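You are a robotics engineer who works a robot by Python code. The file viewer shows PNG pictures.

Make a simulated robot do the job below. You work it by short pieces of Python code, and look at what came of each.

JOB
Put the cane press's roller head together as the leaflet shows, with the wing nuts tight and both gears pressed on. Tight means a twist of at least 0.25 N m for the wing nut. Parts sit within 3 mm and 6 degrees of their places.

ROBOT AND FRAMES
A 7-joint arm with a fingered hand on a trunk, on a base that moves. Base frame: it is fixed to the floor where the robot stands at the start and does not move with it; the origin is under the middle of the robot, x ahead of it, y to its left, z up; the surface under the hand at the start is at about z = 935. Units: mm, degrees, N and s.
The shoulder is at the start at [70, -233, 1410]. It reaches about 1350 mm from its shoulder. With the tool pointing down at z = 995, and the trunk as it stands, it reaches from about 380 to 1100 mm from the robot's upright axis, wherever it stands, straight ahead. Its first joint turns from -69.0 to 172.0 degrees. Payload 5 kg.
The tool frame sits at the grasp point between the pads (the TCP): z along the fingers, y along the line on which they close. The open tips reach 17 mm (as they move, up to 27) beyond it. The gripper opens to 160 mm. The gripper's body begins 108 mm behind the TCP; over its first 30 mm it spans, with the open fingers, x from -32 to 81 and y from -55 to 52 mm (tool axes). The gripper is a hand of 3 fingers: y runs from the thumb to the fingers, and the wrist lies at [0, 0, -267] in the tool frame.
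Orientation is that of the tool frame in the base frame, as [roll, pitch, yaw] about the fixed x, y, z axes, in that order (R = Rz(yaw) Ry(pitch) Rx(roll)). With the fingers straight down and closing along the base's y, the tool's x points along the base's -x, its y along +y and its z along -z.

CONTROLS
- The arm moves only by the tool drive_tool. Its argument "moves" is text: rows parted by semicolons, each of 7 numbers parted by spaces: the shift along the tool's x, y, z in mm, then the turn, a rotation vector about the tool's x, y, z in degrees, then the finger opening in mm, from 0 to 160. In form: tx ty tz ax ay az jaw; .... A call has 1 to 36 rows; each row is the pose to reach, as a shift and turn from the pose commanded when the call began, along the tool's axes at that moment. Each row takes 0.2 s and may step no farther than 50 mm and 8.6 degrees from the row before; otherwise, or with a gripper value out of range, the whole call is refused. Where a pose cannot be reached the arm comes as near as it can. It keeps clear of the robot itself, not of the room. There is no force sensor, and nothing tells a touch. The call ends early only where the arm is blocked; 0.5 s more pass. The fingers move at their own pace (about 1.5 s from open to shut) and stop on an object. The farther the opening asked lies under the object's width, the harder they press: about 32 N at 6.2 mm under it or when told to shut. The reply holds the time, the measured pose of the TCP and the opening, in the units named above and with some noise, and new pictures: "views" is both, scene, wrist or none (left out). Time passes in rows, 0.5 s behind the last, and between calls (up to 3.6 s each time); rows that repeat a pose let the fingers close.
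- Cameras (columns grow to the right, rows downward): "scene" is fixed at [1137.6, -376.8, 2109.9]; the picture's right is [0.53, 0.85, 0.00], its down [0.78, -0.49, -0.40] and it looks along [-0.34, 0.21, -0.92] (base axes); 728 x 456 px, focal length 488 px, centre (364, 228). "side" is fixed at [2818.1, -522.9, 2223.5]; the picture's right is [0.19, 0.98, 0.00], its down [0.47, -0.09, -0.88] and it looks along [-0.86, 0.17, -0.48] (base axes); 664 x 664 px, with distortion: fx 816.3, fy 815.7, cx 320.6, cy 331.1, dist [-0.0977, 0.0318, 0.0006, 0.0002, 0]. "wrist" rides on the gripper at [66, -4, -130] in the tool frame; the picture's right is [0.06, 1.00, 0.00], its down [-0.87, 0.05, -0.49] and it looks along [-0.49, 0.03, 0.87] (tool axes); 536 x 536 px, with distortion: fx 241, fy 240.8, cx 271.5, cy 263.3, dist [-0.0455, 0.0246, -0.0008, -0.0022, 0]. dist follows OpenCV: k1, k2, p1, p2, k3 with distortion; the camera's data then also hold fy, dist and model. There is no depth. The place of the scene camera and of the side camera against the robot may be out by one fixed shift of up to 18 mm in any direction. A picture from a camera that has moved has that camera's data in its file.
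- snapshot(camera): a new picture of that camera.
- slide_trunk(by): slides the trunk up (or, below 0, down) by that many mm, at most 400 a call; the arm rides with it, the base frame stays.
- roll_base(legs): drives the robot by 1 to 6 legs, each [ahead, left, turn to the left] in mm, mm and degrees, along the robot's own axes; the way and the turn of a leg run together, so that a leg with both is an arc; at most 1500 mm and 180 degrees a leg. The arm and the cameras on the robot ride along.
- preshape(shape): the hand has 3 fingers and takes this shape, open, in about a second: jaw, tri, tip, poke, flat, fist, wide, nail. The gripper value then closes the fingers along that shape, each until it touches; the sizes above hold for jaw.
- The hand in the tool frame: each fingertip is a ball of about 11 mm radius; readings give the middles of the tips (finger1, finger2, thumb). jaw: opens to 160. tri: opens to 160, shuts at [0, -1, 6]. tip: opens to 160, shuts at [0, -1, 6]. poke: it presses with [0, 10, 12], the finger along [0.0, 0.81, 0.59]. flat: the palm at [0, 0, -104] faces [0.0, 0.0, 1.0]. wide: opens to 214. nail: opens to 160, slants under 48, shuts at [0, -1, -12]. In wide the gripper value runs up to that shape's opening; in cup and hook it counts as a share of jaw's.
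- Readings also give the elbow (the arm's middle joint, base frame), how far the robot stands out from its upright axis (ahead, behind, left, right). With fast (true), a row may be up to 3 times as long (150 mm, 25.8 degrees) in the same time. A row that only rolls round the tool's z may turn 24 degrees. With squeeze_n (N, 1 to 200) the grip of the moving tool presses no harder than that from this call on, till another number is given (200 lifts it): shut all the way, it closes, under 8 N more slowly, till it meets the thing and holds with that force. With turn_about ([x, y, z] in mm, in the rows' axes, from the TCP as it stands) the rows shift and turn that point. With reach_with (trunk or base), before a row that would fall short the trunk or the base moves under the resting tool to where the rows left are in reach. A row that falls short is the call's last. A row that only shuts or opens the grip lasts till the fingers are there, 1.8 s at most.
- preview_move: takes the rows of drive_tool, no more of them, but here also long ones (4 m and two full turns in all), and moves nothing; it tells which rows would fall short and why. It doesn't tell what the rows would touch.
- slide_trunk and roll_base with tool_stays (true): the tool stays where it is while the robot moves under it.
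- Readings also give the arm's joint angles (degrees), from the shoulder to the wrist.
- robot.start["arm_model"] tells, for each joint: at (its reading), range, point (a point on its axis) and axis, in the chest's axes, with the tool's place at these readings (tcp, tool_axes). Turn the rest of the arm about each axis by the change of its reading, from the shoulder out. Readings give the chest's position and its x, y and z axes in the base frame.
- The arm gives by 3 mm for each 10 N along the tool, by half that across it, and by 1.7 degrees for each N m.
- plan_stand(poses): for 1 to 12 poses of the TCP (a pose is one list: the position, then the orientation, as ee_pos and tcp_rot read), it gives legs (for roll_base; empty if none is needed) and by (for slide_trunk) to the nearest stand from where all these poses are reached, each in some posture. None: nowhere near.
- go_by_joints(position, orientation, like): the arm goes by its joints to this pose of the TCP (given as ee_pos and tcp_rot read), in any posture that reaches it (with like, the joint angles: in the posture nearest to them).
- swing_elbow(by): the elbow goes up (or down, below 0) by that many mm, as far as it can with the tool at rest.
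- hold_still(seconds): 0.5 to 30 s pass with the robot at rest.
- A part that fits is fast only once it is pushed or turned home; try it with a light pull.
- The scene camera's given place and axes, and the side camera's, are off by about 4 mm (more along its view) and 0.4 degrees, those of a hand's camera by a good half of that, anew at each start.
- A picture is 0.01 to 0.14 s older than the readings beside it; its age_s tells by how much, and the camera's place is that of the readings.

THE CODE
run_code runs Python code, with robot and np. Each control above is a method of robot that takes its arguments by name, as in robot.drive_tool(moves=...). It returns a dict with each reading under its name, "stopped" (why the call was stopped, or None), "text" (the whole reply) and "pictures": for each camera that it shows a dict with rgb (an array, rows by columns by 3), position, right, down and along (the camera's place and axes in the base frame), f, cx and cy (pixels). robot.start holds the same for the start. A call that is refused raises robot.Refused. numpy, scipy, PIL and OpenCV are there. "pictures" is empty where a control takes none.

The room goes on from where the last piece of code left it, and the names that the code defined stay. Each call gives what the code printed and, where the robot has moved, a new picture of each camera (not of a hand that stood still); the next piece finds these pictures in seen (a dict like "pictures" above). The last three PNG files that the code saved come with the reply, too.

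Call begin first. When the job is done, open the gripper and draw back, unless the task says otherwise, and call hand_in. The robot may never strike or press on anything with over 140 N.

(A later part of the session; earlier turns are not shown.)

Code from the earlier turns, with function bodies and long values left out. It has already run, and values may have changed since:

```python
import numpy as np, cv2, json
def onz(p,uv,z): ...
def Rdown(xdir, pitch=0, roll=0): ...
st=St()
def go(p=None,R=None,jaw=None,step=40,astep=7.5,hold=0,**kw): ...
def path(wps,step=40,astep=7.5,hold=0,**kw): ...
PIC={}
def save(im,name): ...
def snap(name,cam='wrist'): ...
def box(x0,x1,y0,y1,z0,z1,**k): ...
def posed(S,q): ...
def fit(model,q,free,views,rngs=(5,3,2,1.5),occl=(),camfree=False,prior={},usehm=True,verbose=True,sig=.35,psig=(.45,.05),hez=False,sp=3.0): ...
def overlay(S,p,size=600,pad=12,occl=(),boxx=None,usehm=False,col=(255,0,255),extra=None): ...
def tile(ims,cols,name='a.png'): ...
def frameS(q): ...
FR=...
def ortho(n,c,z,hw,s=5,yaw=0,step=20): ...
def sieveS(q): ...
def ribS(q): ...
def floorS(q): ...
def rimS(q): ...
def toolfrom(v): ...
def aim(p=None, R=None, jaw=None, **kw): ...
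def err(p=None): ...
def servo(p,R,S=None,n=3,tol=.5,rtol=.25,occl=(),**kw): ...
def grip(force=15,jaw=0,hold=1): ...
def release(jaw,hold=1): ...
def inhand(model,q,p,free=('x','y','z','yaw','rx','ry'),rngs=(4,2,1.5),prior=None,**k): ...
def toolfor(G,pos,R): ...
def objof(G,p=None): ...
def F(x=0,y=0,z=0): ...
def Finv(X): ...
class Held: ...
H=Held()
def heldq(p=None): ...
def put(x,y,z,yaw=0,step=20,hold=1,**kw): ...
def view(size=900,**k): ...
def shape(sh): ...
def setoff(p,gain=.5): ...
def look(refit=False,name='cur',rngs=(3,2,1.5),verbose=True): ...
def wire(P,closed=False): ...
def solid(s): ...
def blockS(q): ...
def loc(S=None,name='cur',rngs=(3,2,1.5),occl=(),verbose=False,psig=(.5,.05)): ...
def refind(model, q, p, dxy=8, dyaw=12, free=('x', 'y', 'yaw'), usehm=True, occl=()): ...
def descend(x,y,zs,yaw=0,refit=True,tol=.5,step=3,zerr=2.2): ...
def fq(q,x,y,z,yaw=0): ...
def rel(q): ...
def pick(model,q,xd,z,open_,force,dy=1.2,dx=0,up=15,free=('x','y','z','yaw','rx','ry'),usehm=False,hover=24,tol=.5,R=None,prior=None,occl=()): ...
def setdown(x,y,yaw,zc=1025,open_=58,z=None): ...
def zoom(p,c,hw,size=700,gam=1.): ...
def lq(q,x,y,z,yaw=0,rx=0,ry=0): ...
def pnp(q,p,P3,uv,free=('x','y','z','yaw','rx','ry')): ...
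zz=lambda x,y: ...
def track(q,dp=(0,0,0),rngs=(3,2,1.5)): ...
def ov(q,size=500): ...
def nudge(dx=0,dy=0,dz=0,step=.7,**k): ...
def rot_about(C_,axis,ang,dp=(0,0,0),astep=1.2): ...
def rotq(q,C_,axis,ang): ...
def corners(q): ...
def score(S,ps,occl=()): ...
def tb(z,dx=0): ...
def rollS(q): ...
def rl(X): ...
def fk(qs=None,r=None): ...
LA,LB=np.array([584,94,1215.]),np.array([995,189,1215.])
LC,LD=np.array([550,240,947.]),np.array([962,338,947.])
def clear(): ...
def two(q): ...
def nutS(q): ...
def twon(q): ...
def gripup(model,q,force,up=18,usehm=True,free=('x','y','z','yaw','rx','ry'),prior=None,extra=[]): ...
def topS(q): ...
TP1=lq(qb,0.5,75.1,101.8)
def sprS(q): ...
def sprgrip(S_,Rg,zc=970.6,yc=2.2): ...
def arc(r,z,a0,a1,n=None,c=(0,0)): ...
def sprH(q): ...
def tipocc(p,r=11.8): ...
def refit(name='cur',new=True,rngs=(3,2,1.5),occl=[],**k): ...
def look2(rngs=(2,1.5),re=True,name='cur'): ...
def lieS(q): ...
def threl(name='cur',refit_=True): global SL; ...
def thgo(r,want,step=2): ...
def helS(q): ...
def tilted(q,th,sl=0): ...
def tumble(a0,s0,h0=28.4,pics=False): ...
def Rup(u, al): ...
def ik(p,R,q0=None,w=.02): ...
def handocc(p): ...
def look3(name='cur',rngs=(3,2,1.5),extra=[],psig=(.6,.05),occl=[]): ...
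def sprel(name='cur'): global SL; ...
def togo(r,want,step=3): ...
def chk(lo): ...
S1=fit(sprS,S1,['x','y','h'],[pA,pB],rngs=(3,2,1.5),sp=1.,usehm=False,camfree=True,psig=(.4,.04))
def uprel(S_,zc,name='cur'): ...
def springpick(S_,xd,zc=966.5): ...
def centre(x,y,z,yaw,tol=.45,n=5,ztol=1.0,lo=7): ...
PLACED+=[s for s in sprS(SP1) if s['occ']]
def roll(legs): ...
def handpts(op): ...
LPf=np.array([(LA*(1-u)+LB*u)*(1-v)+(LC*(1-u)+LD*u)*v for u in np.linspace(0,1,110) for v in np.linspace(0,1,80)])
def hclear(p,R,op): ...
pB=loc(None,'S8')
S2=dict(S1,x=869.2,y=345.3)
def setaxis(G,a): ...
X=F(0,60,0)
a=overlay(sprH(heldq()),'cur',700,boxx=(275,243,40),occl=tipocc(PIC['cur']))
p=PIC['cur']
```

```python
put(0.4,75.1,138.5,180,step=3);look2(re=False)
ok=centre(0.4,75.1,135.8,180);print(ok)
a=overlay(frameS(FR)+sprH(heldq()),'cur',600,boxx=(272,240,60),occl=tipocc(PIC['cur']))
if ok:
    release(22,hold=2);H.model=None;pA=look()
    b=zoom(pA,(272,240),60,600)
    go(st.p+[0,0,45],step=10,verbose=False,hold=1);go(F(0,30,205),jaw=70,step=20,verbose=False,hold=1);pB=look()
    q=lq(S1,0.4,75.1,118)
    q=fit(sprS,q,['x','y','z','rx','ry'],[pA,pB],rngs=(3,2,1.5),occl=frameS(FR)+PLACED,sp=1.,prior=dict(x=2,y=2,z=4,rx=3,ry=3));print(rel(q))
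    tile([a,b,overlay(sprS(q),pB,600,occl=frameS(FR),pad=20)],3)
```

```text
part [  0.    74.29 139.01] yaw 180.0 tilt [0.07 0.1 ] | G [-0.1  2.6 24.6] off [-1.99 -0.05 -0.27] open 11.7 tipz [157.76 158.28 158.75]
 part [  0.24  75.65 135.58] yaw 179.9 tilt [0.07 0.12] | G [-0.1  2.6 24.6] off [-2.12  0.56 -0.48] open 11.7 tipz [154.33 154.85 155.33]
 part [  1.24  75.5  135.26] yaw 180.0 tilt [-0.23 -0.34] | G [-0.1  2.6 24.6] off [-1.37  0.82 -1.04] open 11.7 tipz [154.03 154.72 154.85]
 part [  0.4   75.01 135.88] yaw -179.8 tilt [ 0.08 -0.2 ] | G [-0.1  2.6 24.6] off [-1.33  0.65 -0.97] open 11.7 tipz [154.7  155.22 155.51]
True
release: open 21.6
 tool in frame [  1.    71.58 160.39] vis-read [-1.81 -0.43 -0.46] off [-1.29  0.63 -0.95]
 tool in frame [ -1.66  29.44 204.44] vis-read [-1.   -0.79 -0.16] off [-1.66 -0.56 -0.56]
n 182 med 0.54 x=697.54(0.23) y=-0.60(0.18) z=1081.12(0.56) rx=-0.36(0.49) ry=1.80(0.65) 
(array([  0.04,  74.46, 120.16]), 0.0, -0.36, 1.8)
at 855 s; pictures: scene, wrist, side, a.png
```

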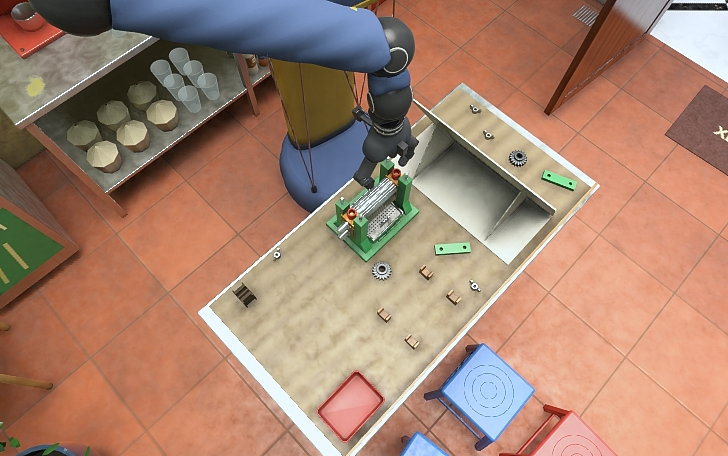

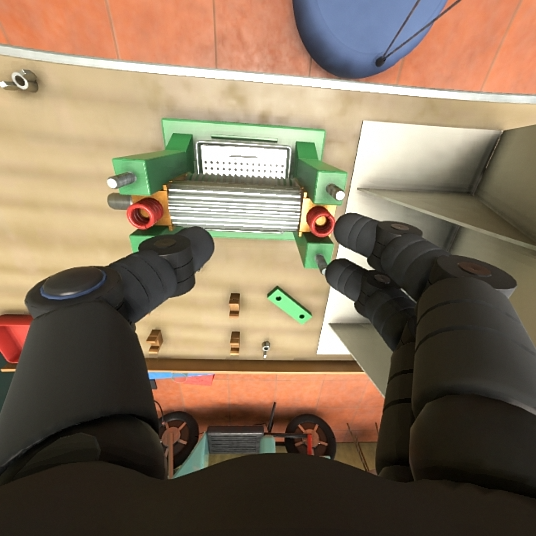

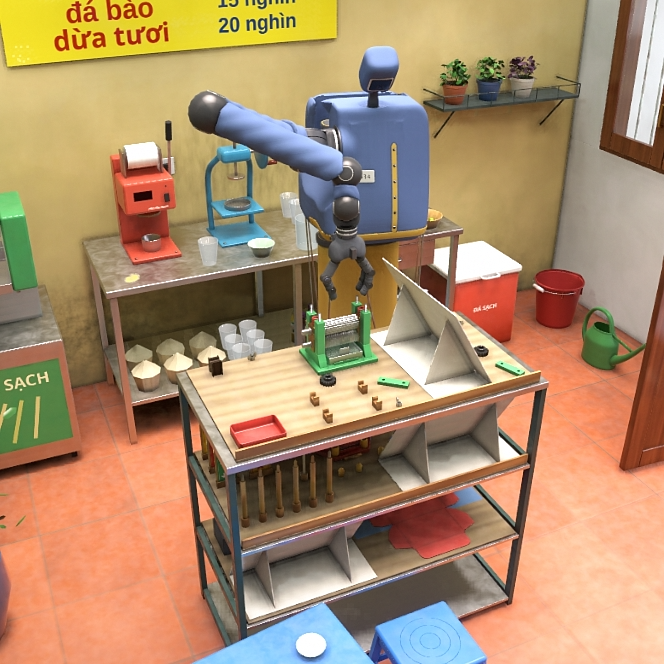

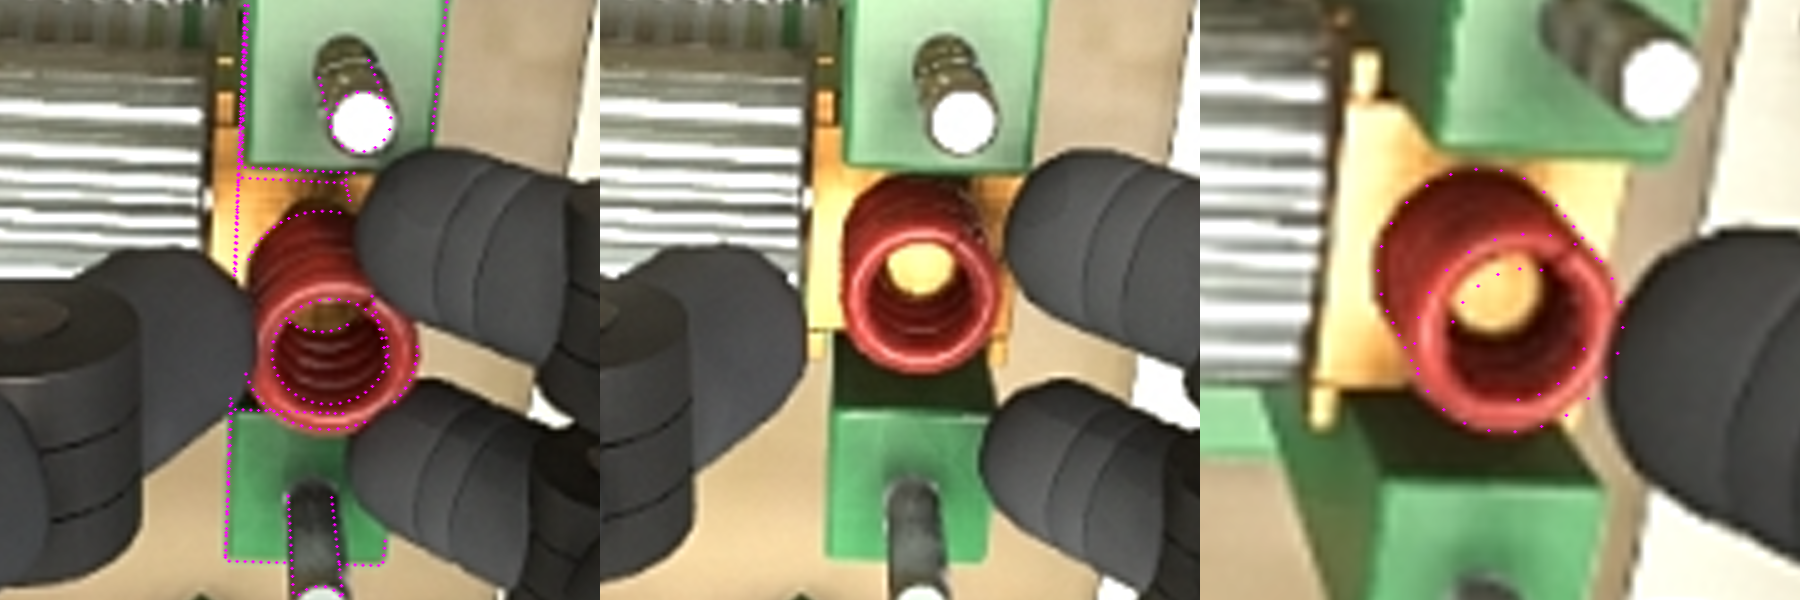

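```python
SP2=lq(S1,0.2,74.7,118.);PLACED+=[s for s in sprS(SP2) if s['occ']]
def barS(q):
    a=np.arange(12)*np.pi/6
    S=[box(-q['L'],q['L'],-q['W'],q['W'],0,q['T'],caps=(1,1))]+[wire(np.c_[s_*q['hx']+q['hr']*np.cos(a),q['hr']*np.sin(a),np.full(12,q['T']+.01)],True) for s_ in(-1,1)]
    return posed(S,q)
h1,h2=onz(pB,(279,296),957),onz(pB,(302,317),957);print(h1,h2,np.linalg.norm(h1-h2))
c=(h1+h2)/2;yw=np.degrees(np.arctan2(*(h2-h1)[[1,0]]));print(c,yw)
BA=dict(x=c[0],y=c[1],z=947.,yaw=yw,L=43,W=12,T=10,hx=30,hr=4.6)
print(hclear(np.array([c[0],c[1],963.]),Rdown(180+yw),36))
go([c[0]-20,c[1]-30,1170],Rdown(180+yw),jaw=60,step=30,verbose=False)
go([c[0]-10,c[1]-15,1040],step=30,verbose=False,hold=1);loc(None,'A0')
go([c[0]+10,c[1]-40,1020],Rdown(165),step=25,verbose=False,hold=1);loc(None,'A1')
go([c[0],c[1]-10,1020],Rdown(270),step=25,verbose=False,hold=1);loc(None,'A2')
go([c[0],c[1],1010],Rdown(180+yw),step=25,verbose=False,hold=1);loc(None,'A3')
tile([overlay(barS(BA),n,700,pad=15) for n in ['A0','A1','A2','A3']],2)
```

```text
[876.5   25.73 957.  ] [910.98  80.35 957.  ] 64.60341005284073
[893.74  53.04 957.  ] 57.73440057934178
(np.float64(62.7), array([   0.,    0., -267.,   48.]))
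at 866 s; pictures: scene, wrist, side, a.png
```

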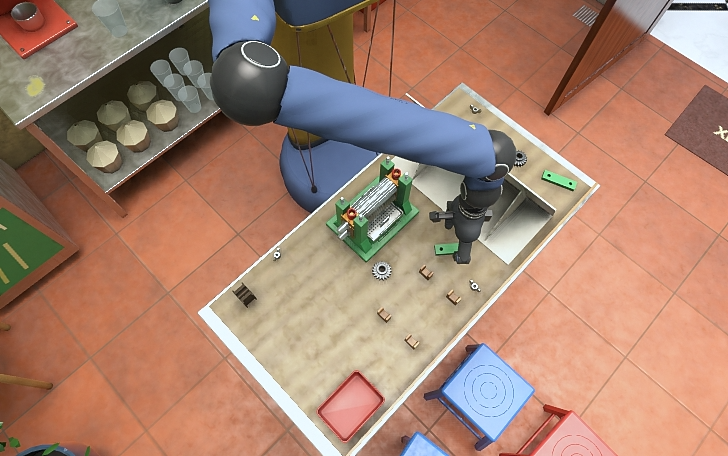

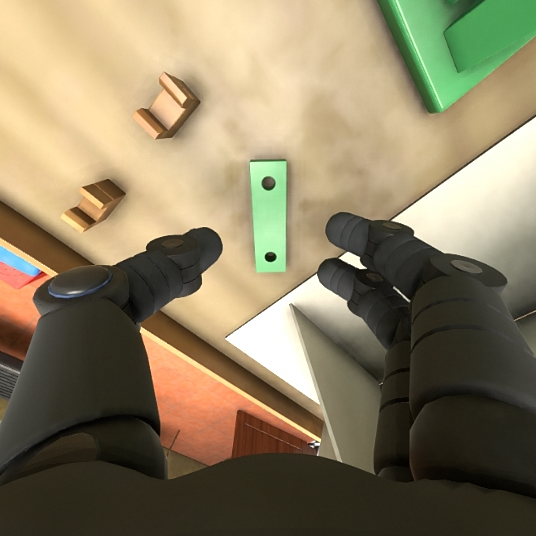

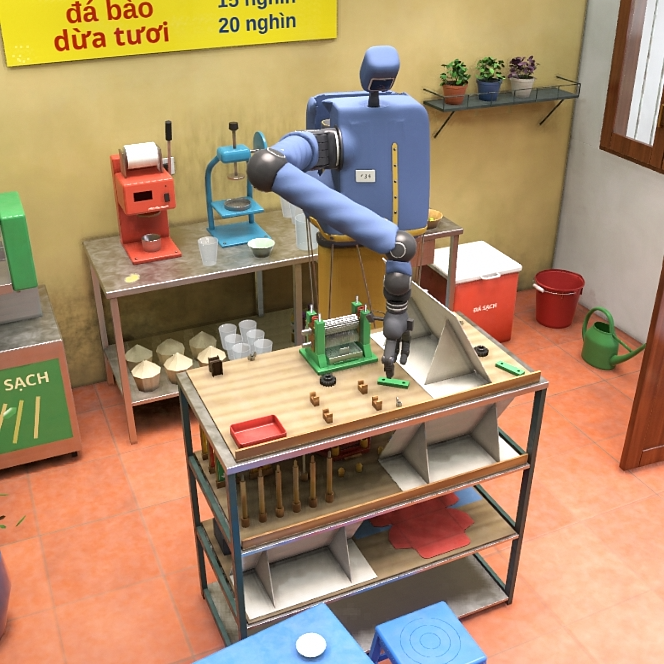

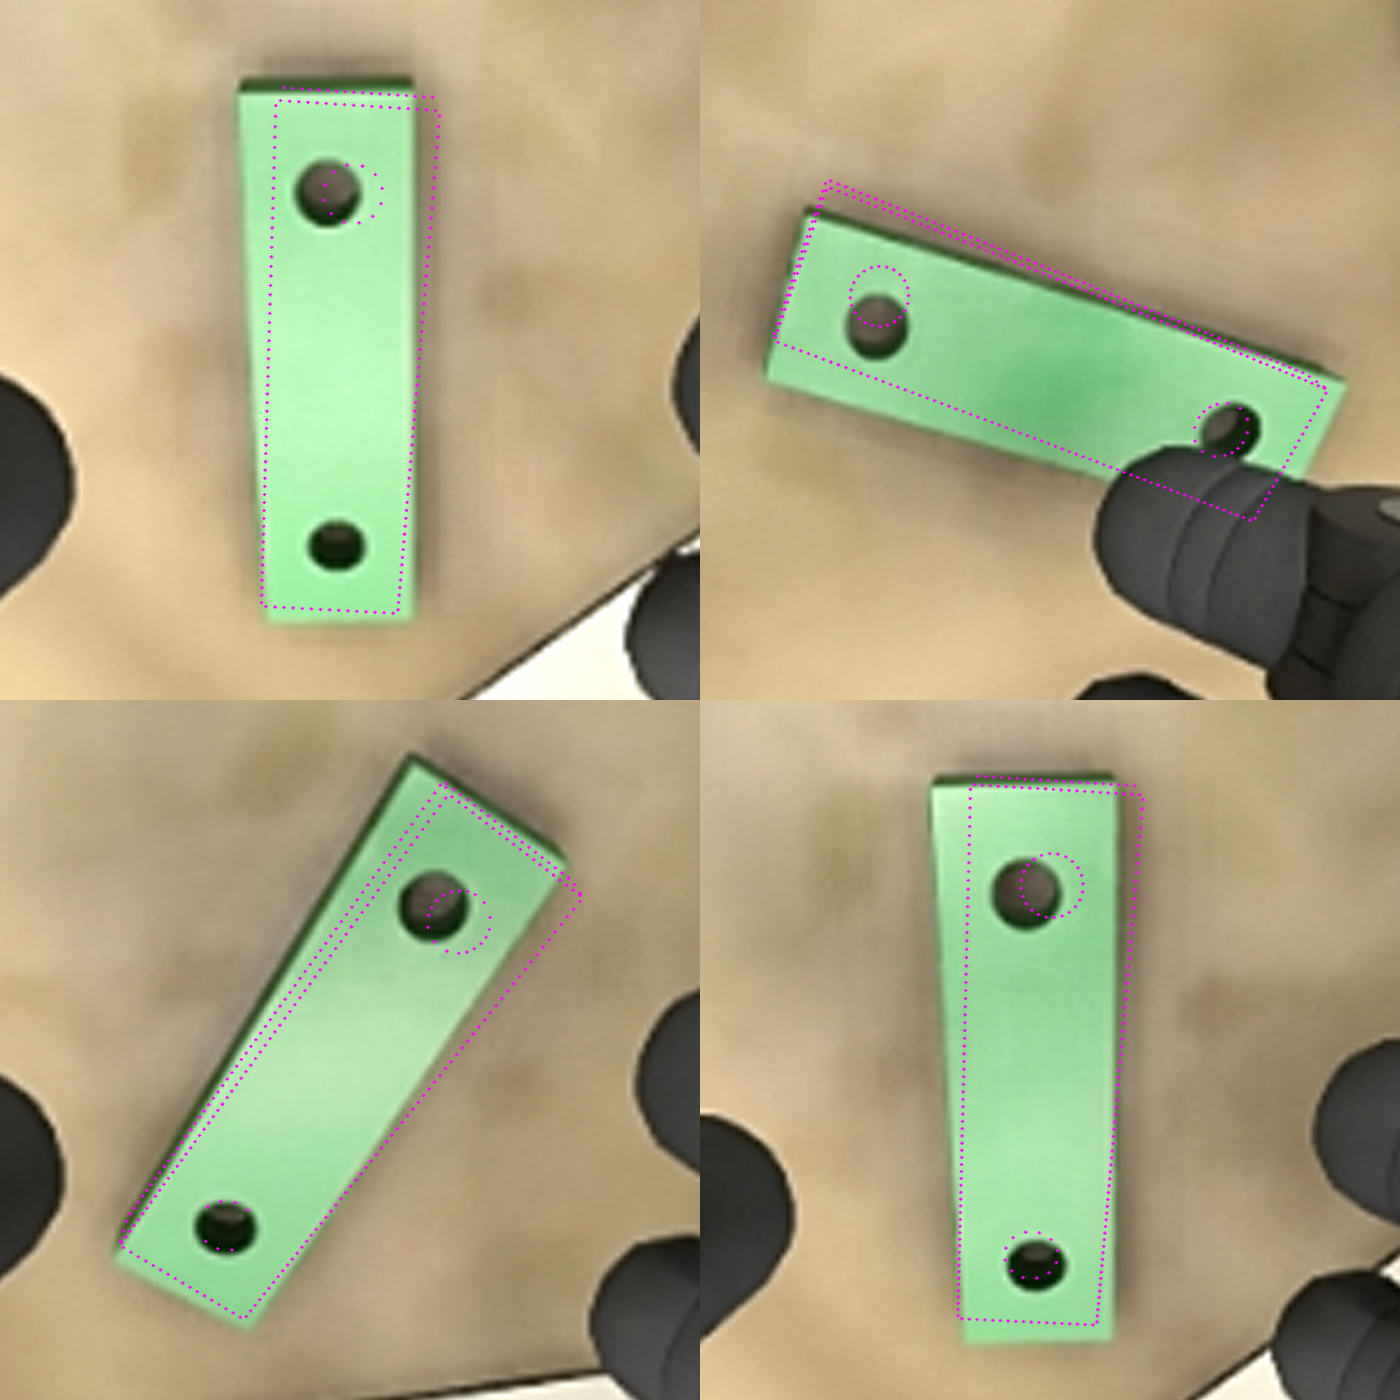

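```python
vs=[PIC[n] for n in ['A0','A1','A2','A3']]
BA.update(yaw=BA['yaw']+4.3,x=895.2,y=52.3,L=44,W=13)
BA=fit(barS,BA,['x','y','yaw','L','W'],vs,rngs=(5,3,2),camfree=True,sp=2)
BA=fit(barS,BA,['x','y','yaw','L','W','T','hx','hr'],vs+[PIC['V5'],PIC['V4'],PIC['V6']],rngs=(3,2,1.5),camfree=True,sp=1.5,occl=frameS(FR)+PLACED)
tile([overlay(barS(BA),v,500,pad=8) for v in fit.views]+[overlay(barS(BA),'W0',500,pad=8)],4)
```

```text
n 742 med 0.19 x=895.78(0.25) y=53.00(0.26) yaw=62.06(0.07) L=45.07(0.09) W=12.82(0.03) 
n 1281 med 0.16 x=895.20(0.23) y=52.30(0.23) yaw=62.04(0.05) L=44.72(0.09) W=12.72(0.03) T=11.66(0.25) hx=30.01(0.08) hr=5.05(0.05)
at 866 s; pictures: a.png
```

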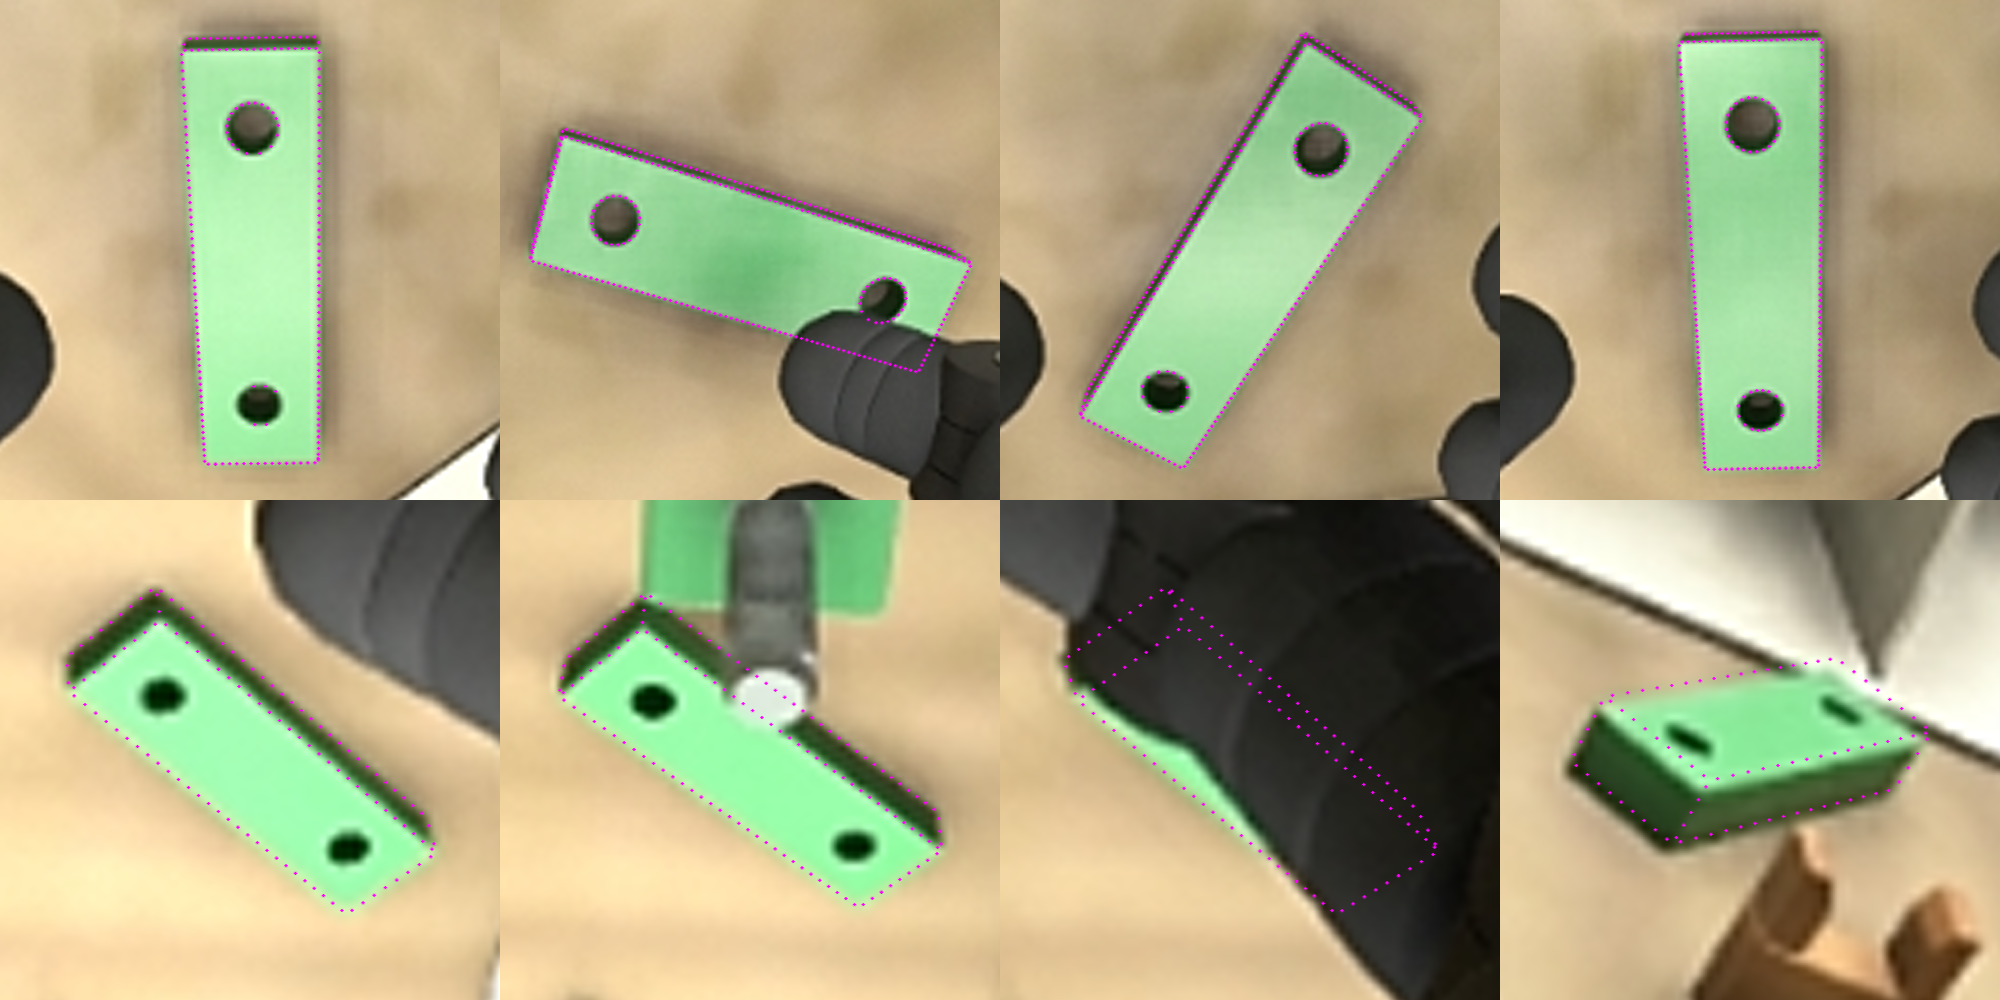

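```python
BA.update(L=44.9,W=12.8,T=11.,hx=30.,hr=5.05)
def barpick(B_,xd,z=961.3,force=12,extra=[]):
    Rg=Rdown(xd,0,-2);MAP=barS(B_)+extra;pg=np.array([B_['x'],B_['y'],z])+Rdown(xd)[:,1]*1.0
    aim(pg+[0,0,25],Rg,jaw=36,verbose=False,hold=1,step=12);loc(MAP,rngs=(4,2,1.5),psig=(1.,.06));print(err())
    for dz in (8,3,0):
        aim(pg+[0,0,dz],Rg,verbose=False,hold=1,step=5);p=loc(MAP,psig=(1.,.06));pt,Rt=p['tool'];print(err(),'tip z',(p['tips']@Rt.T+pt)[:,2]-947)
        if dz==3: o3=st.off.copy()
    st.off[2]=o3[2]
    gripup(barS,B_,force,up=14,prior=dict(x=3,y=3,z=1.5,yaw=3,rx=4,ry=2))
barpick(BA,180+BA['yaw'])
```

```text
[-0.47  0.18 -0.38 -0.23 -0.28 -0.02]
[ 0.17 -0.41 -0.14 -0.23 -0.26 -0.05] tip z [17.1  17.16 15.69]
[-0.55  0.83  0.02  0.01  0.23  0.03] tip z [12.52 12.59 10.57]
[ 0.88 -0.6   1.81  0.01 -0.16 -0.04] tip z [11.09 11.25 11.27]
grip: open 22.0 tips [ 14.9  19.9   5.2 -15.   20.2   5.4   0.3 -22.3   5.1] pos err [0.69 1.34 0.57]
n 236 med 0.21 x=896.28(0.15) y=52.52(0.16) z=957.67(0.28) yaw=61.66(0.08) rx=-0.63(0.93) ry=0.76(0.28) 
G [-0.02 -1.43 16.42] open 21.9 [[14.9, 19.9, 5.2], [-15.0, 20.2, 5.4], [0.3, -22.3, 5.1]]
at 873 s; pictures: scene, wrist, side, a.png
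```

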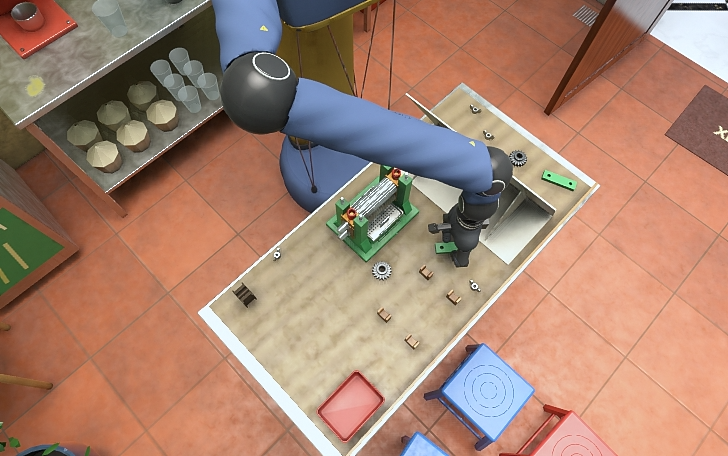

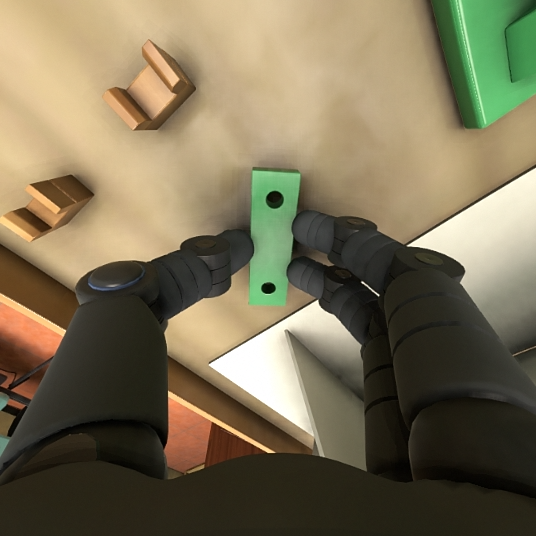

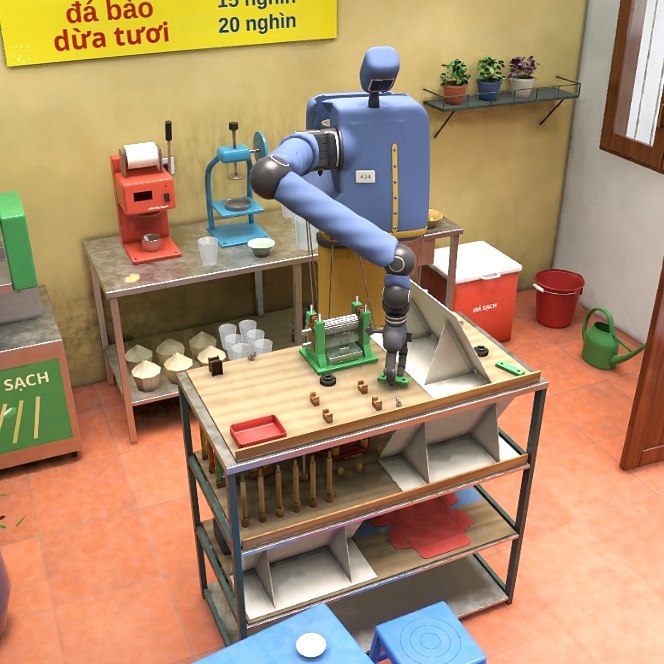

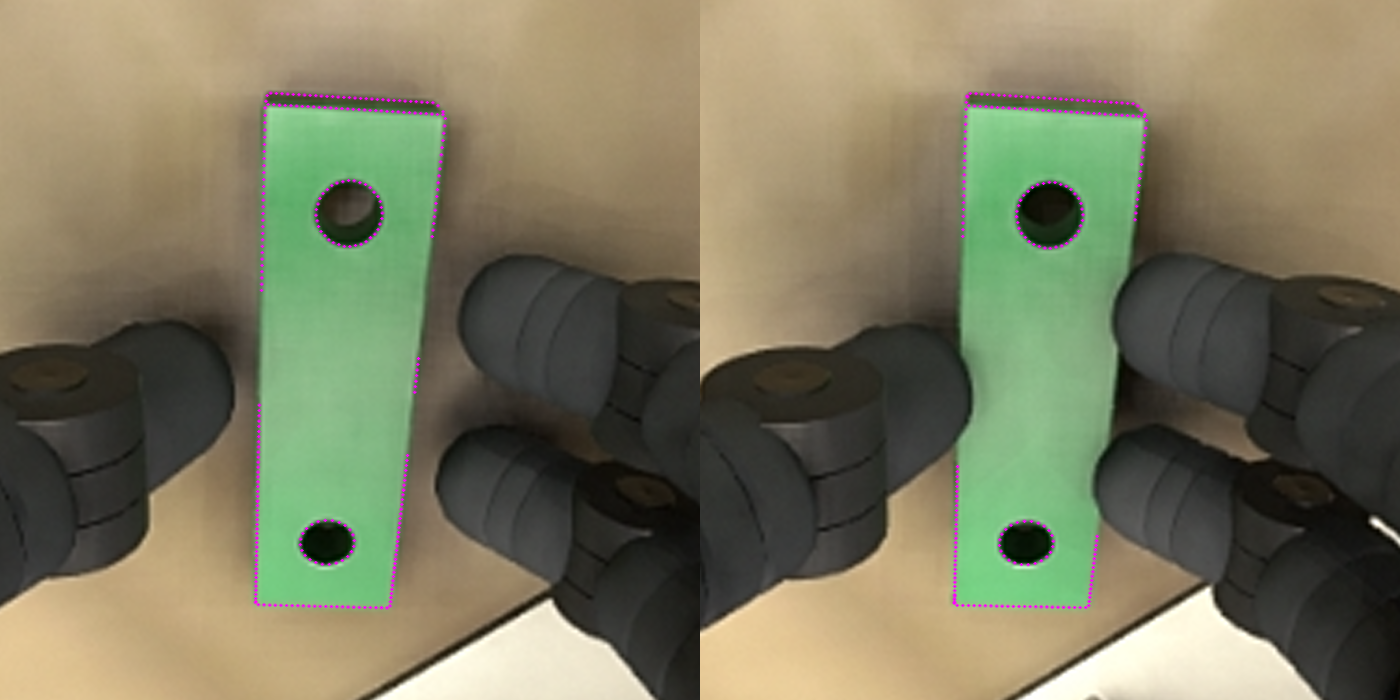

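```python
H.prior=dict(x=2,y=2,z=1.5,yaw=3,rx=3,ry=2);H.usehm=False
refit(verbose=False)
for i in range(3):
    P0=st.p.copy();path([(P0+[0,0,10],),(P0+[-15,-10,10],),(P0+[0,0,0],)],step=20,verbose=False,hold=10);chk(18);refit(verbose=False)
save(overlay(barS(heldq()),'cur',900,pad=15,occl=tipocc(PIC['cur'])),'a.png')
```

```text
G [-0.06 -1.46 16.52] axis [-0.01  0.05 -1.  ] open 21.9 [[14.9, 19.9, 5.2], [-15.0, 20.2, 5.4], [0.3, -22.3, 5.1]]
Traceback (most recent call last):
  File "code159", line 5, in <module>
    P0=st.p.copy();path([(P0+[0,0,10],),(P0+[-15,-10,10],),(P0+[0,0,0],)],step=20,verbose=False,hold=10);chk(18);refit(verbose=False)
                                                                                                         ~~~^^^^
  File "code144", line 3, in chk
    if st.last['opening']<lo: raise Exception('grip lost: opening %.1f'%st.last['opening'])
                              ^^^^^^^^^^^^^^^^^^^^^^^^^^^^^^^^^^^^^^^^^^^^^^^^^^^^^^^^^^^^^
Exception: grip lost: opening 0.0
at 876 s; pictures: scene, wrist, side
```

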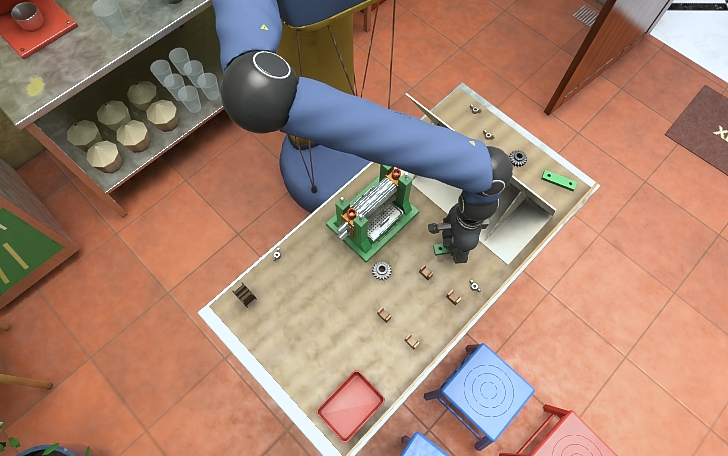

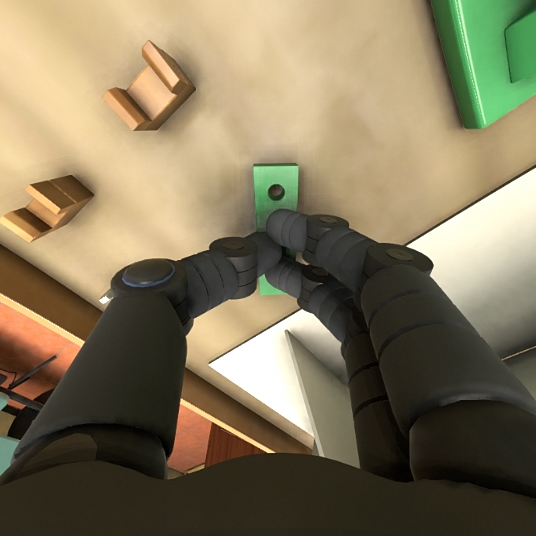

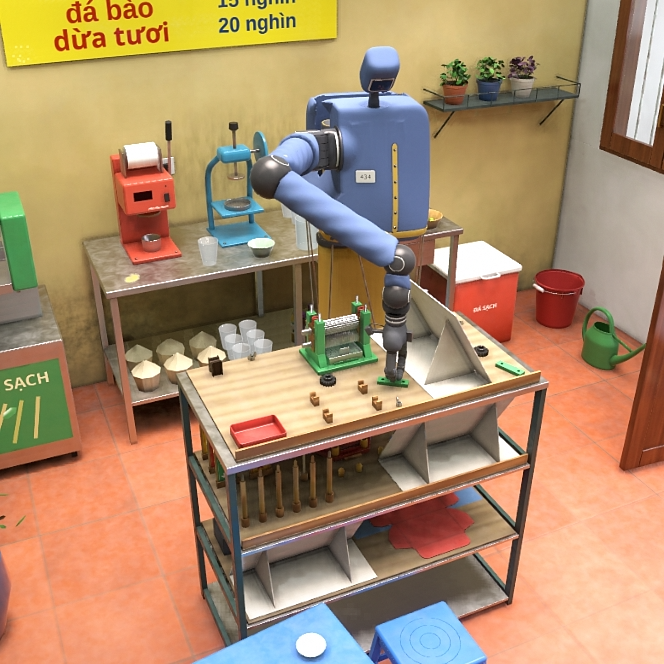

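```python
H.model=None
go(st.p+[0,0,45],step=12,verbose=False)
go([st.p[0],st.p[1]-30,1040],step=12,verbose=False)
r=shape('nail');print(r['opening'],r['fingertips'])
ims=[]
for o in (60,48,40,32,26,18,10,0):
    r=go(jaw=o,hold=2,verbose=False,squeeze_n=200);print(o,r['opening'],r['fingertips']);snap('N%d'%o);ims.append(zoom('N%d'%o,(272,262),100,490,.6))
tile(ims,4)
```

```text
159.3 [[15.2, 80.2, 10.3], [-14.6, 84.0, 9.2], [-0.1, -87.1, 6.9]]
60 58.6 [[15.7, 39.9, -2.9], [-15.1, 40.1, -2.3], [0.4, -41.9, -3.8]]
48 48.4 [[15.2, 35.0, -11.5], [-14.9, 33.3, -12.0], [0.6, -35.3, -13.2]]
40 38.5 [[15.3, 30.5, -11.0], [-14.8, 29.9, -10.8], [0.5, -32.7, -13.6]]
32 31.4 [[15.2, 25.8, -12.3], [-15.4, 26.6, -11.9], [-0.5, -28.2, -13.1]]
26 26.0 [[15.0, 23.0, -12.8], [-14.6, 24.5, -11.7], [0.2, -25.4, -12.6]]
18 15.9 [[15.4, 18.5, -12.1], [-14.5, 19.0, -12.0], [0.2, -19.7, -13.4]]
10 9.7 [[14.0, 15.9, -11.7], [-14.5, 16.3, -12.9], [0.6, -17.5, -12.9]]
0 0.0 [[14.8, 4.1, -13.7], [-15.3, 4.2, -13.3], [0.0, -5.0, -14.5]]
at 892 s; pictures: scene, wrist, side, a.png
```

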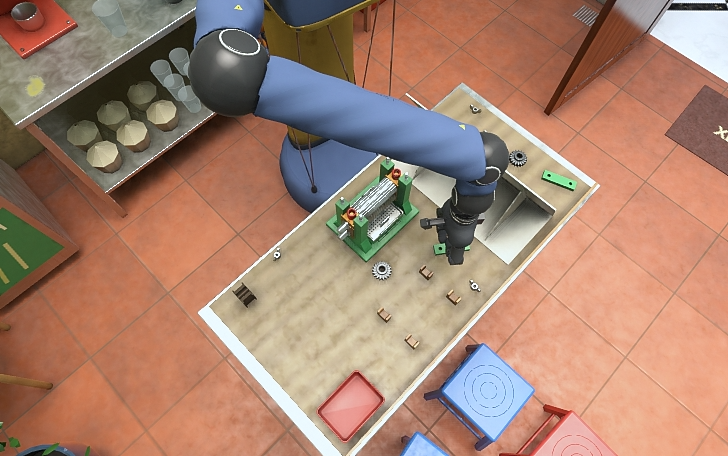

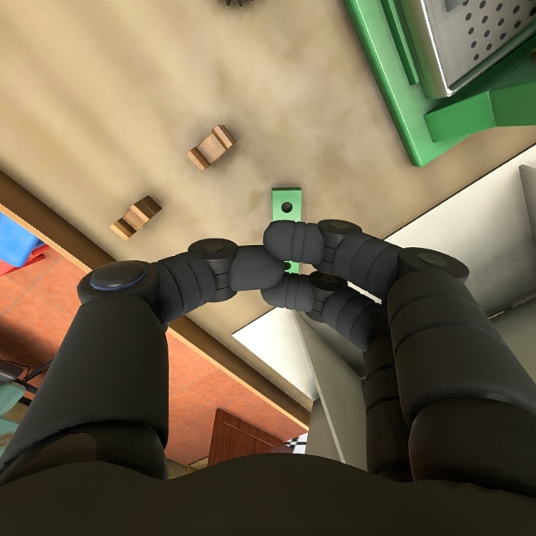

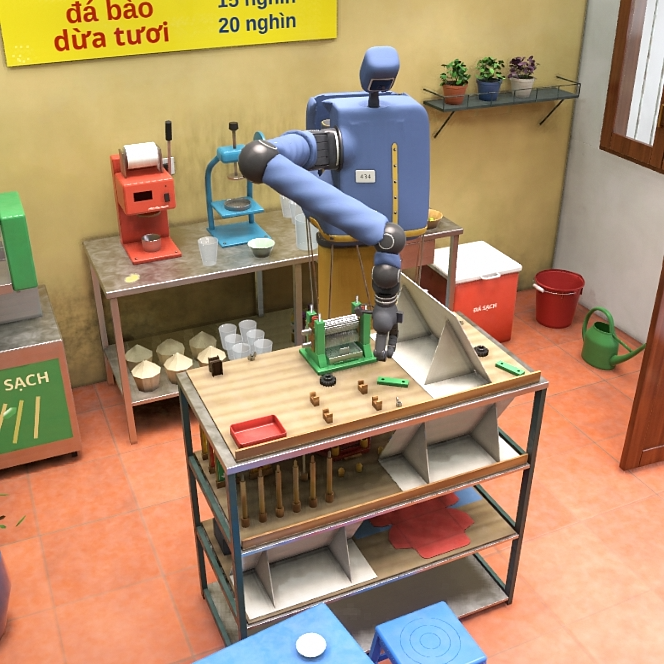

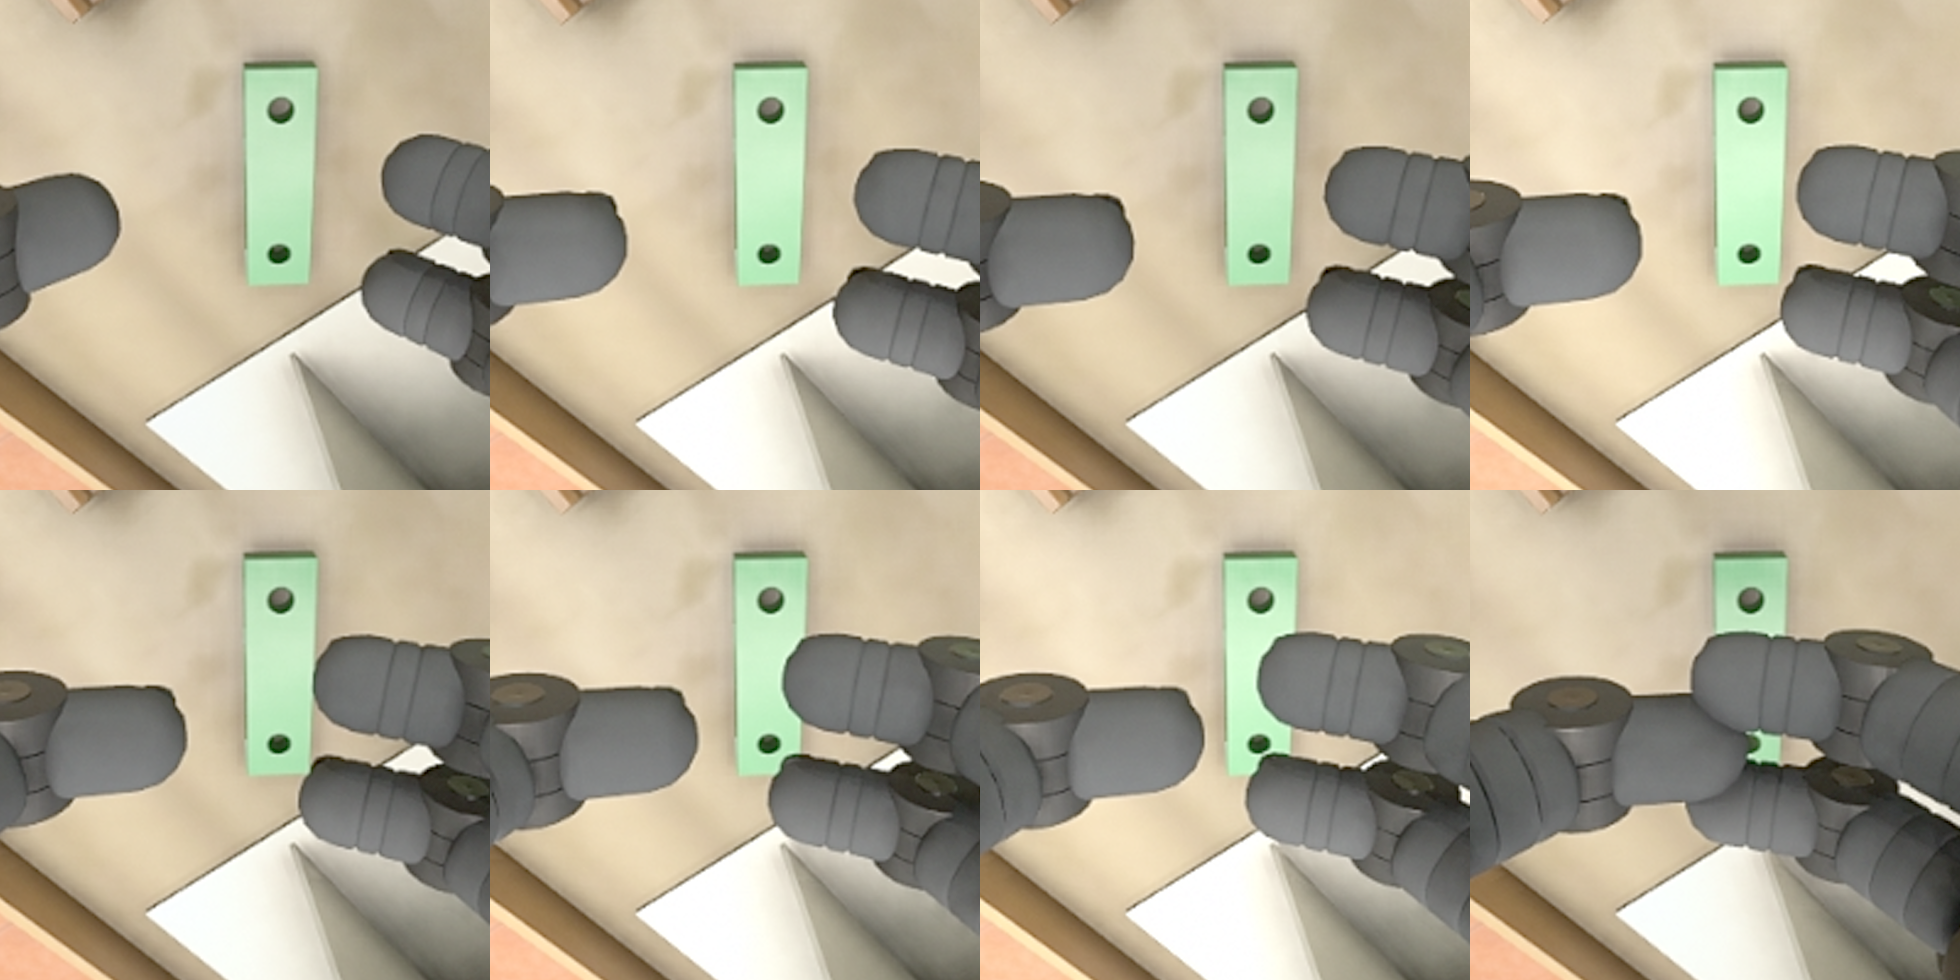

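```python
p=loc(None);BA=refind(barS,BA,p,dxy=6,dyaw=6,usehm=True);print(BA)
def nailpick(B_,xd,z=946.5,force=8,extra=[],roll_=-1.):
    Rg=Rdown(xd,0,roll_);MAP=barS(B_)+extra;pg=np.array([B_['x'],B_['y'],z])+Rdown(xd)[:,1]*1.0
    aim(pg+[0,0,25],Rg,jaw=37,verbose=False,hold=2,step=15);loc(MAP,rngs=(4,2,1.5),psig=(1.,.06));print(err())
    for dz in (8,3.5):
        aim(pg+[0,0,dz],Rg,verbose=False,hold=1,step=5);p=loc(MAP,psig=(1.,.06));pt,Rt=p['tool'];print(err(),'tip z',(p['tips']@Rt.T+pt)[:,2]-947)
    for d in (2,1.5,1.):
        go(st.p-[0,0,d],verbose=False,hold=1,step=2);p=loc(MAP,psig=(1.,.06));pt,Rt=p['tool'];print(pt,'off z',st.off[2],'tip z',(p['tips']@Rt.T+pt)[:,2]-947)
nailpick(BA,180+BA['yaw'])
save(overlay(barS(BA),'cur',900,pad=15,usehm=True),'a.png')
```

```text
n 80 med 0.36 x=891.81(0.35) y=52.57(0.17) yaw=66.90(0.64) 
{'x': 891.8051474130928, 'y': 52.57079749975286, 'z': 947.0, 'yaw': 66.90075972731528, 'L': 44.9, 'W': 12.8, 'T': 11.0, 'hx': 30.0, 'hr': 5.05}
[-0.63  0.97  0.56 -0.16 -0.02  0.25]
[-0.34 -0.79 -0.59 -0.17 -0.04  0.28] tip z [18.   18.03 20.22]
[ 0.92  0.49  1.14 -0.15 -0.09  0.24] tip z [15.2  15.25 17.46]
[891.41  53.09 948.28] off z -0.41921613151157544 tip z [12.37 12.41 14.59]
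[891.66  52.49 946.77] off z -0.43269688026748554 tip z [10.84 10.91 13.08]
[891.72  53.51 946.18] off z -0.027453213596231762 tip z [10.22 10.27 12.52]
at 900 s; pictures: scene, wrist, side, a.png
```

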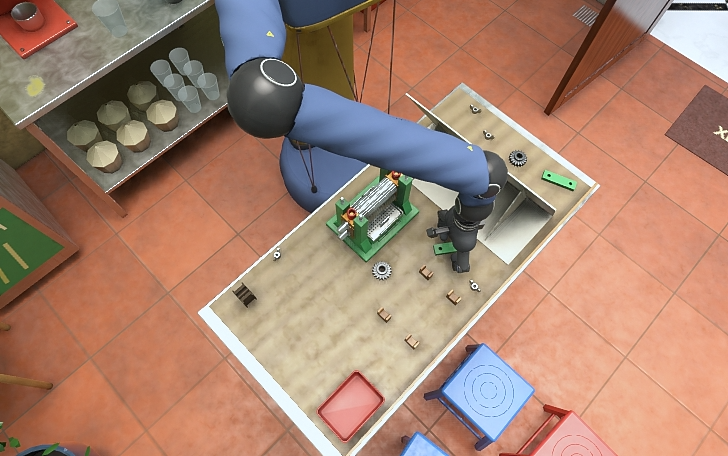

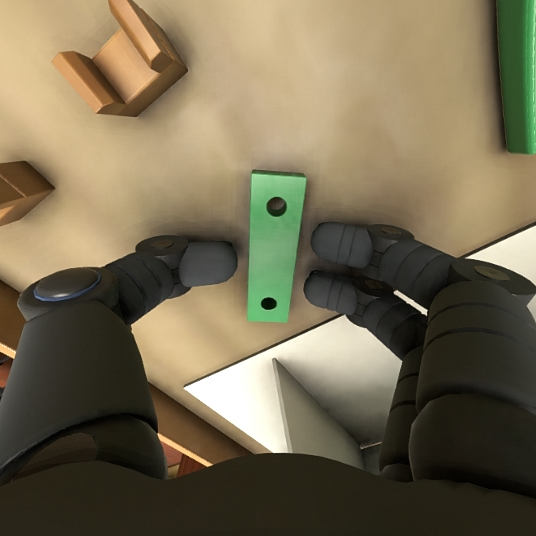

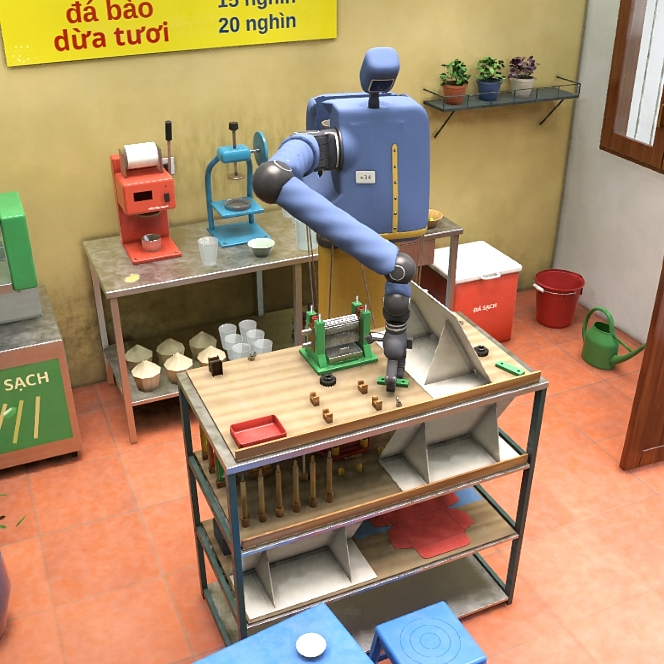

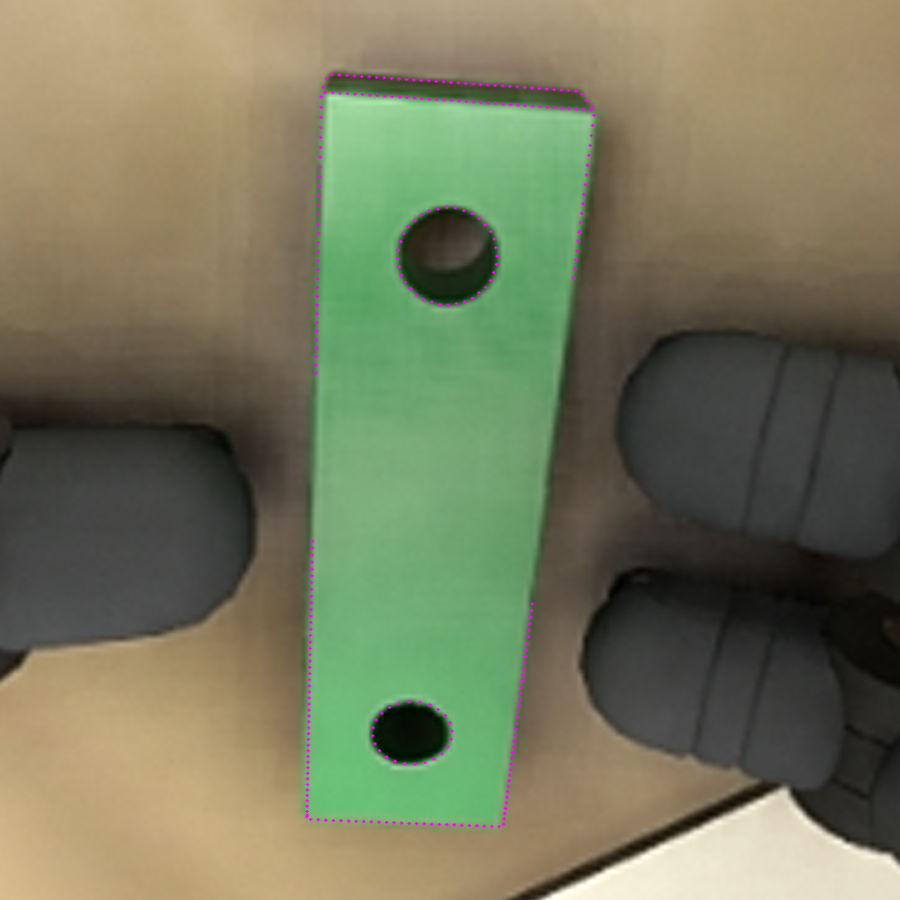

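```python
go(st.p-[0,0,1.5],verbose=False,hold=1,step=2);p=loc(barS(BA),psig=(1.,.06));pt,Rt=p['tool'];print(pt,'off z',st.off[2],'tip z',(p['tips']@Rt.T+pt)[:,2]-947)
gripup(barS,BA,7,up=13,prior=dict(x=3,y=3,z=2,yaw=3,rx=5,ry=2))
print(H.G[1][:,2])
```

```text
[891.18  53.55 944.31] off z -0.395246534723924 tip z [ 8.37  8.42 10.63]
grip: open 21.2 tips [ 15.6  20.3 -12.1 -15.2  20.4 -10.8   0.3 -24.4 -13.8] pos err [-0.31  0.28  0.7 ]
n 249 med 0.28 x=892.10(0.15) y=51.73(0.13) z=960.74(0.24) yaw=66.49(0.08) rx=-0.38(0.88) ry=0.37(0.24) 
G [ 0.76 -2.01 -2.42] open 20.7 [[15.6, 20.3, -12.1], [-14.5, 20.6, -11.2], [0.0, -23.5, -12.9]]
[-0.01  0.02 -1.  ]
at 904 s; pictures: scene, wrist, side, a.png
```

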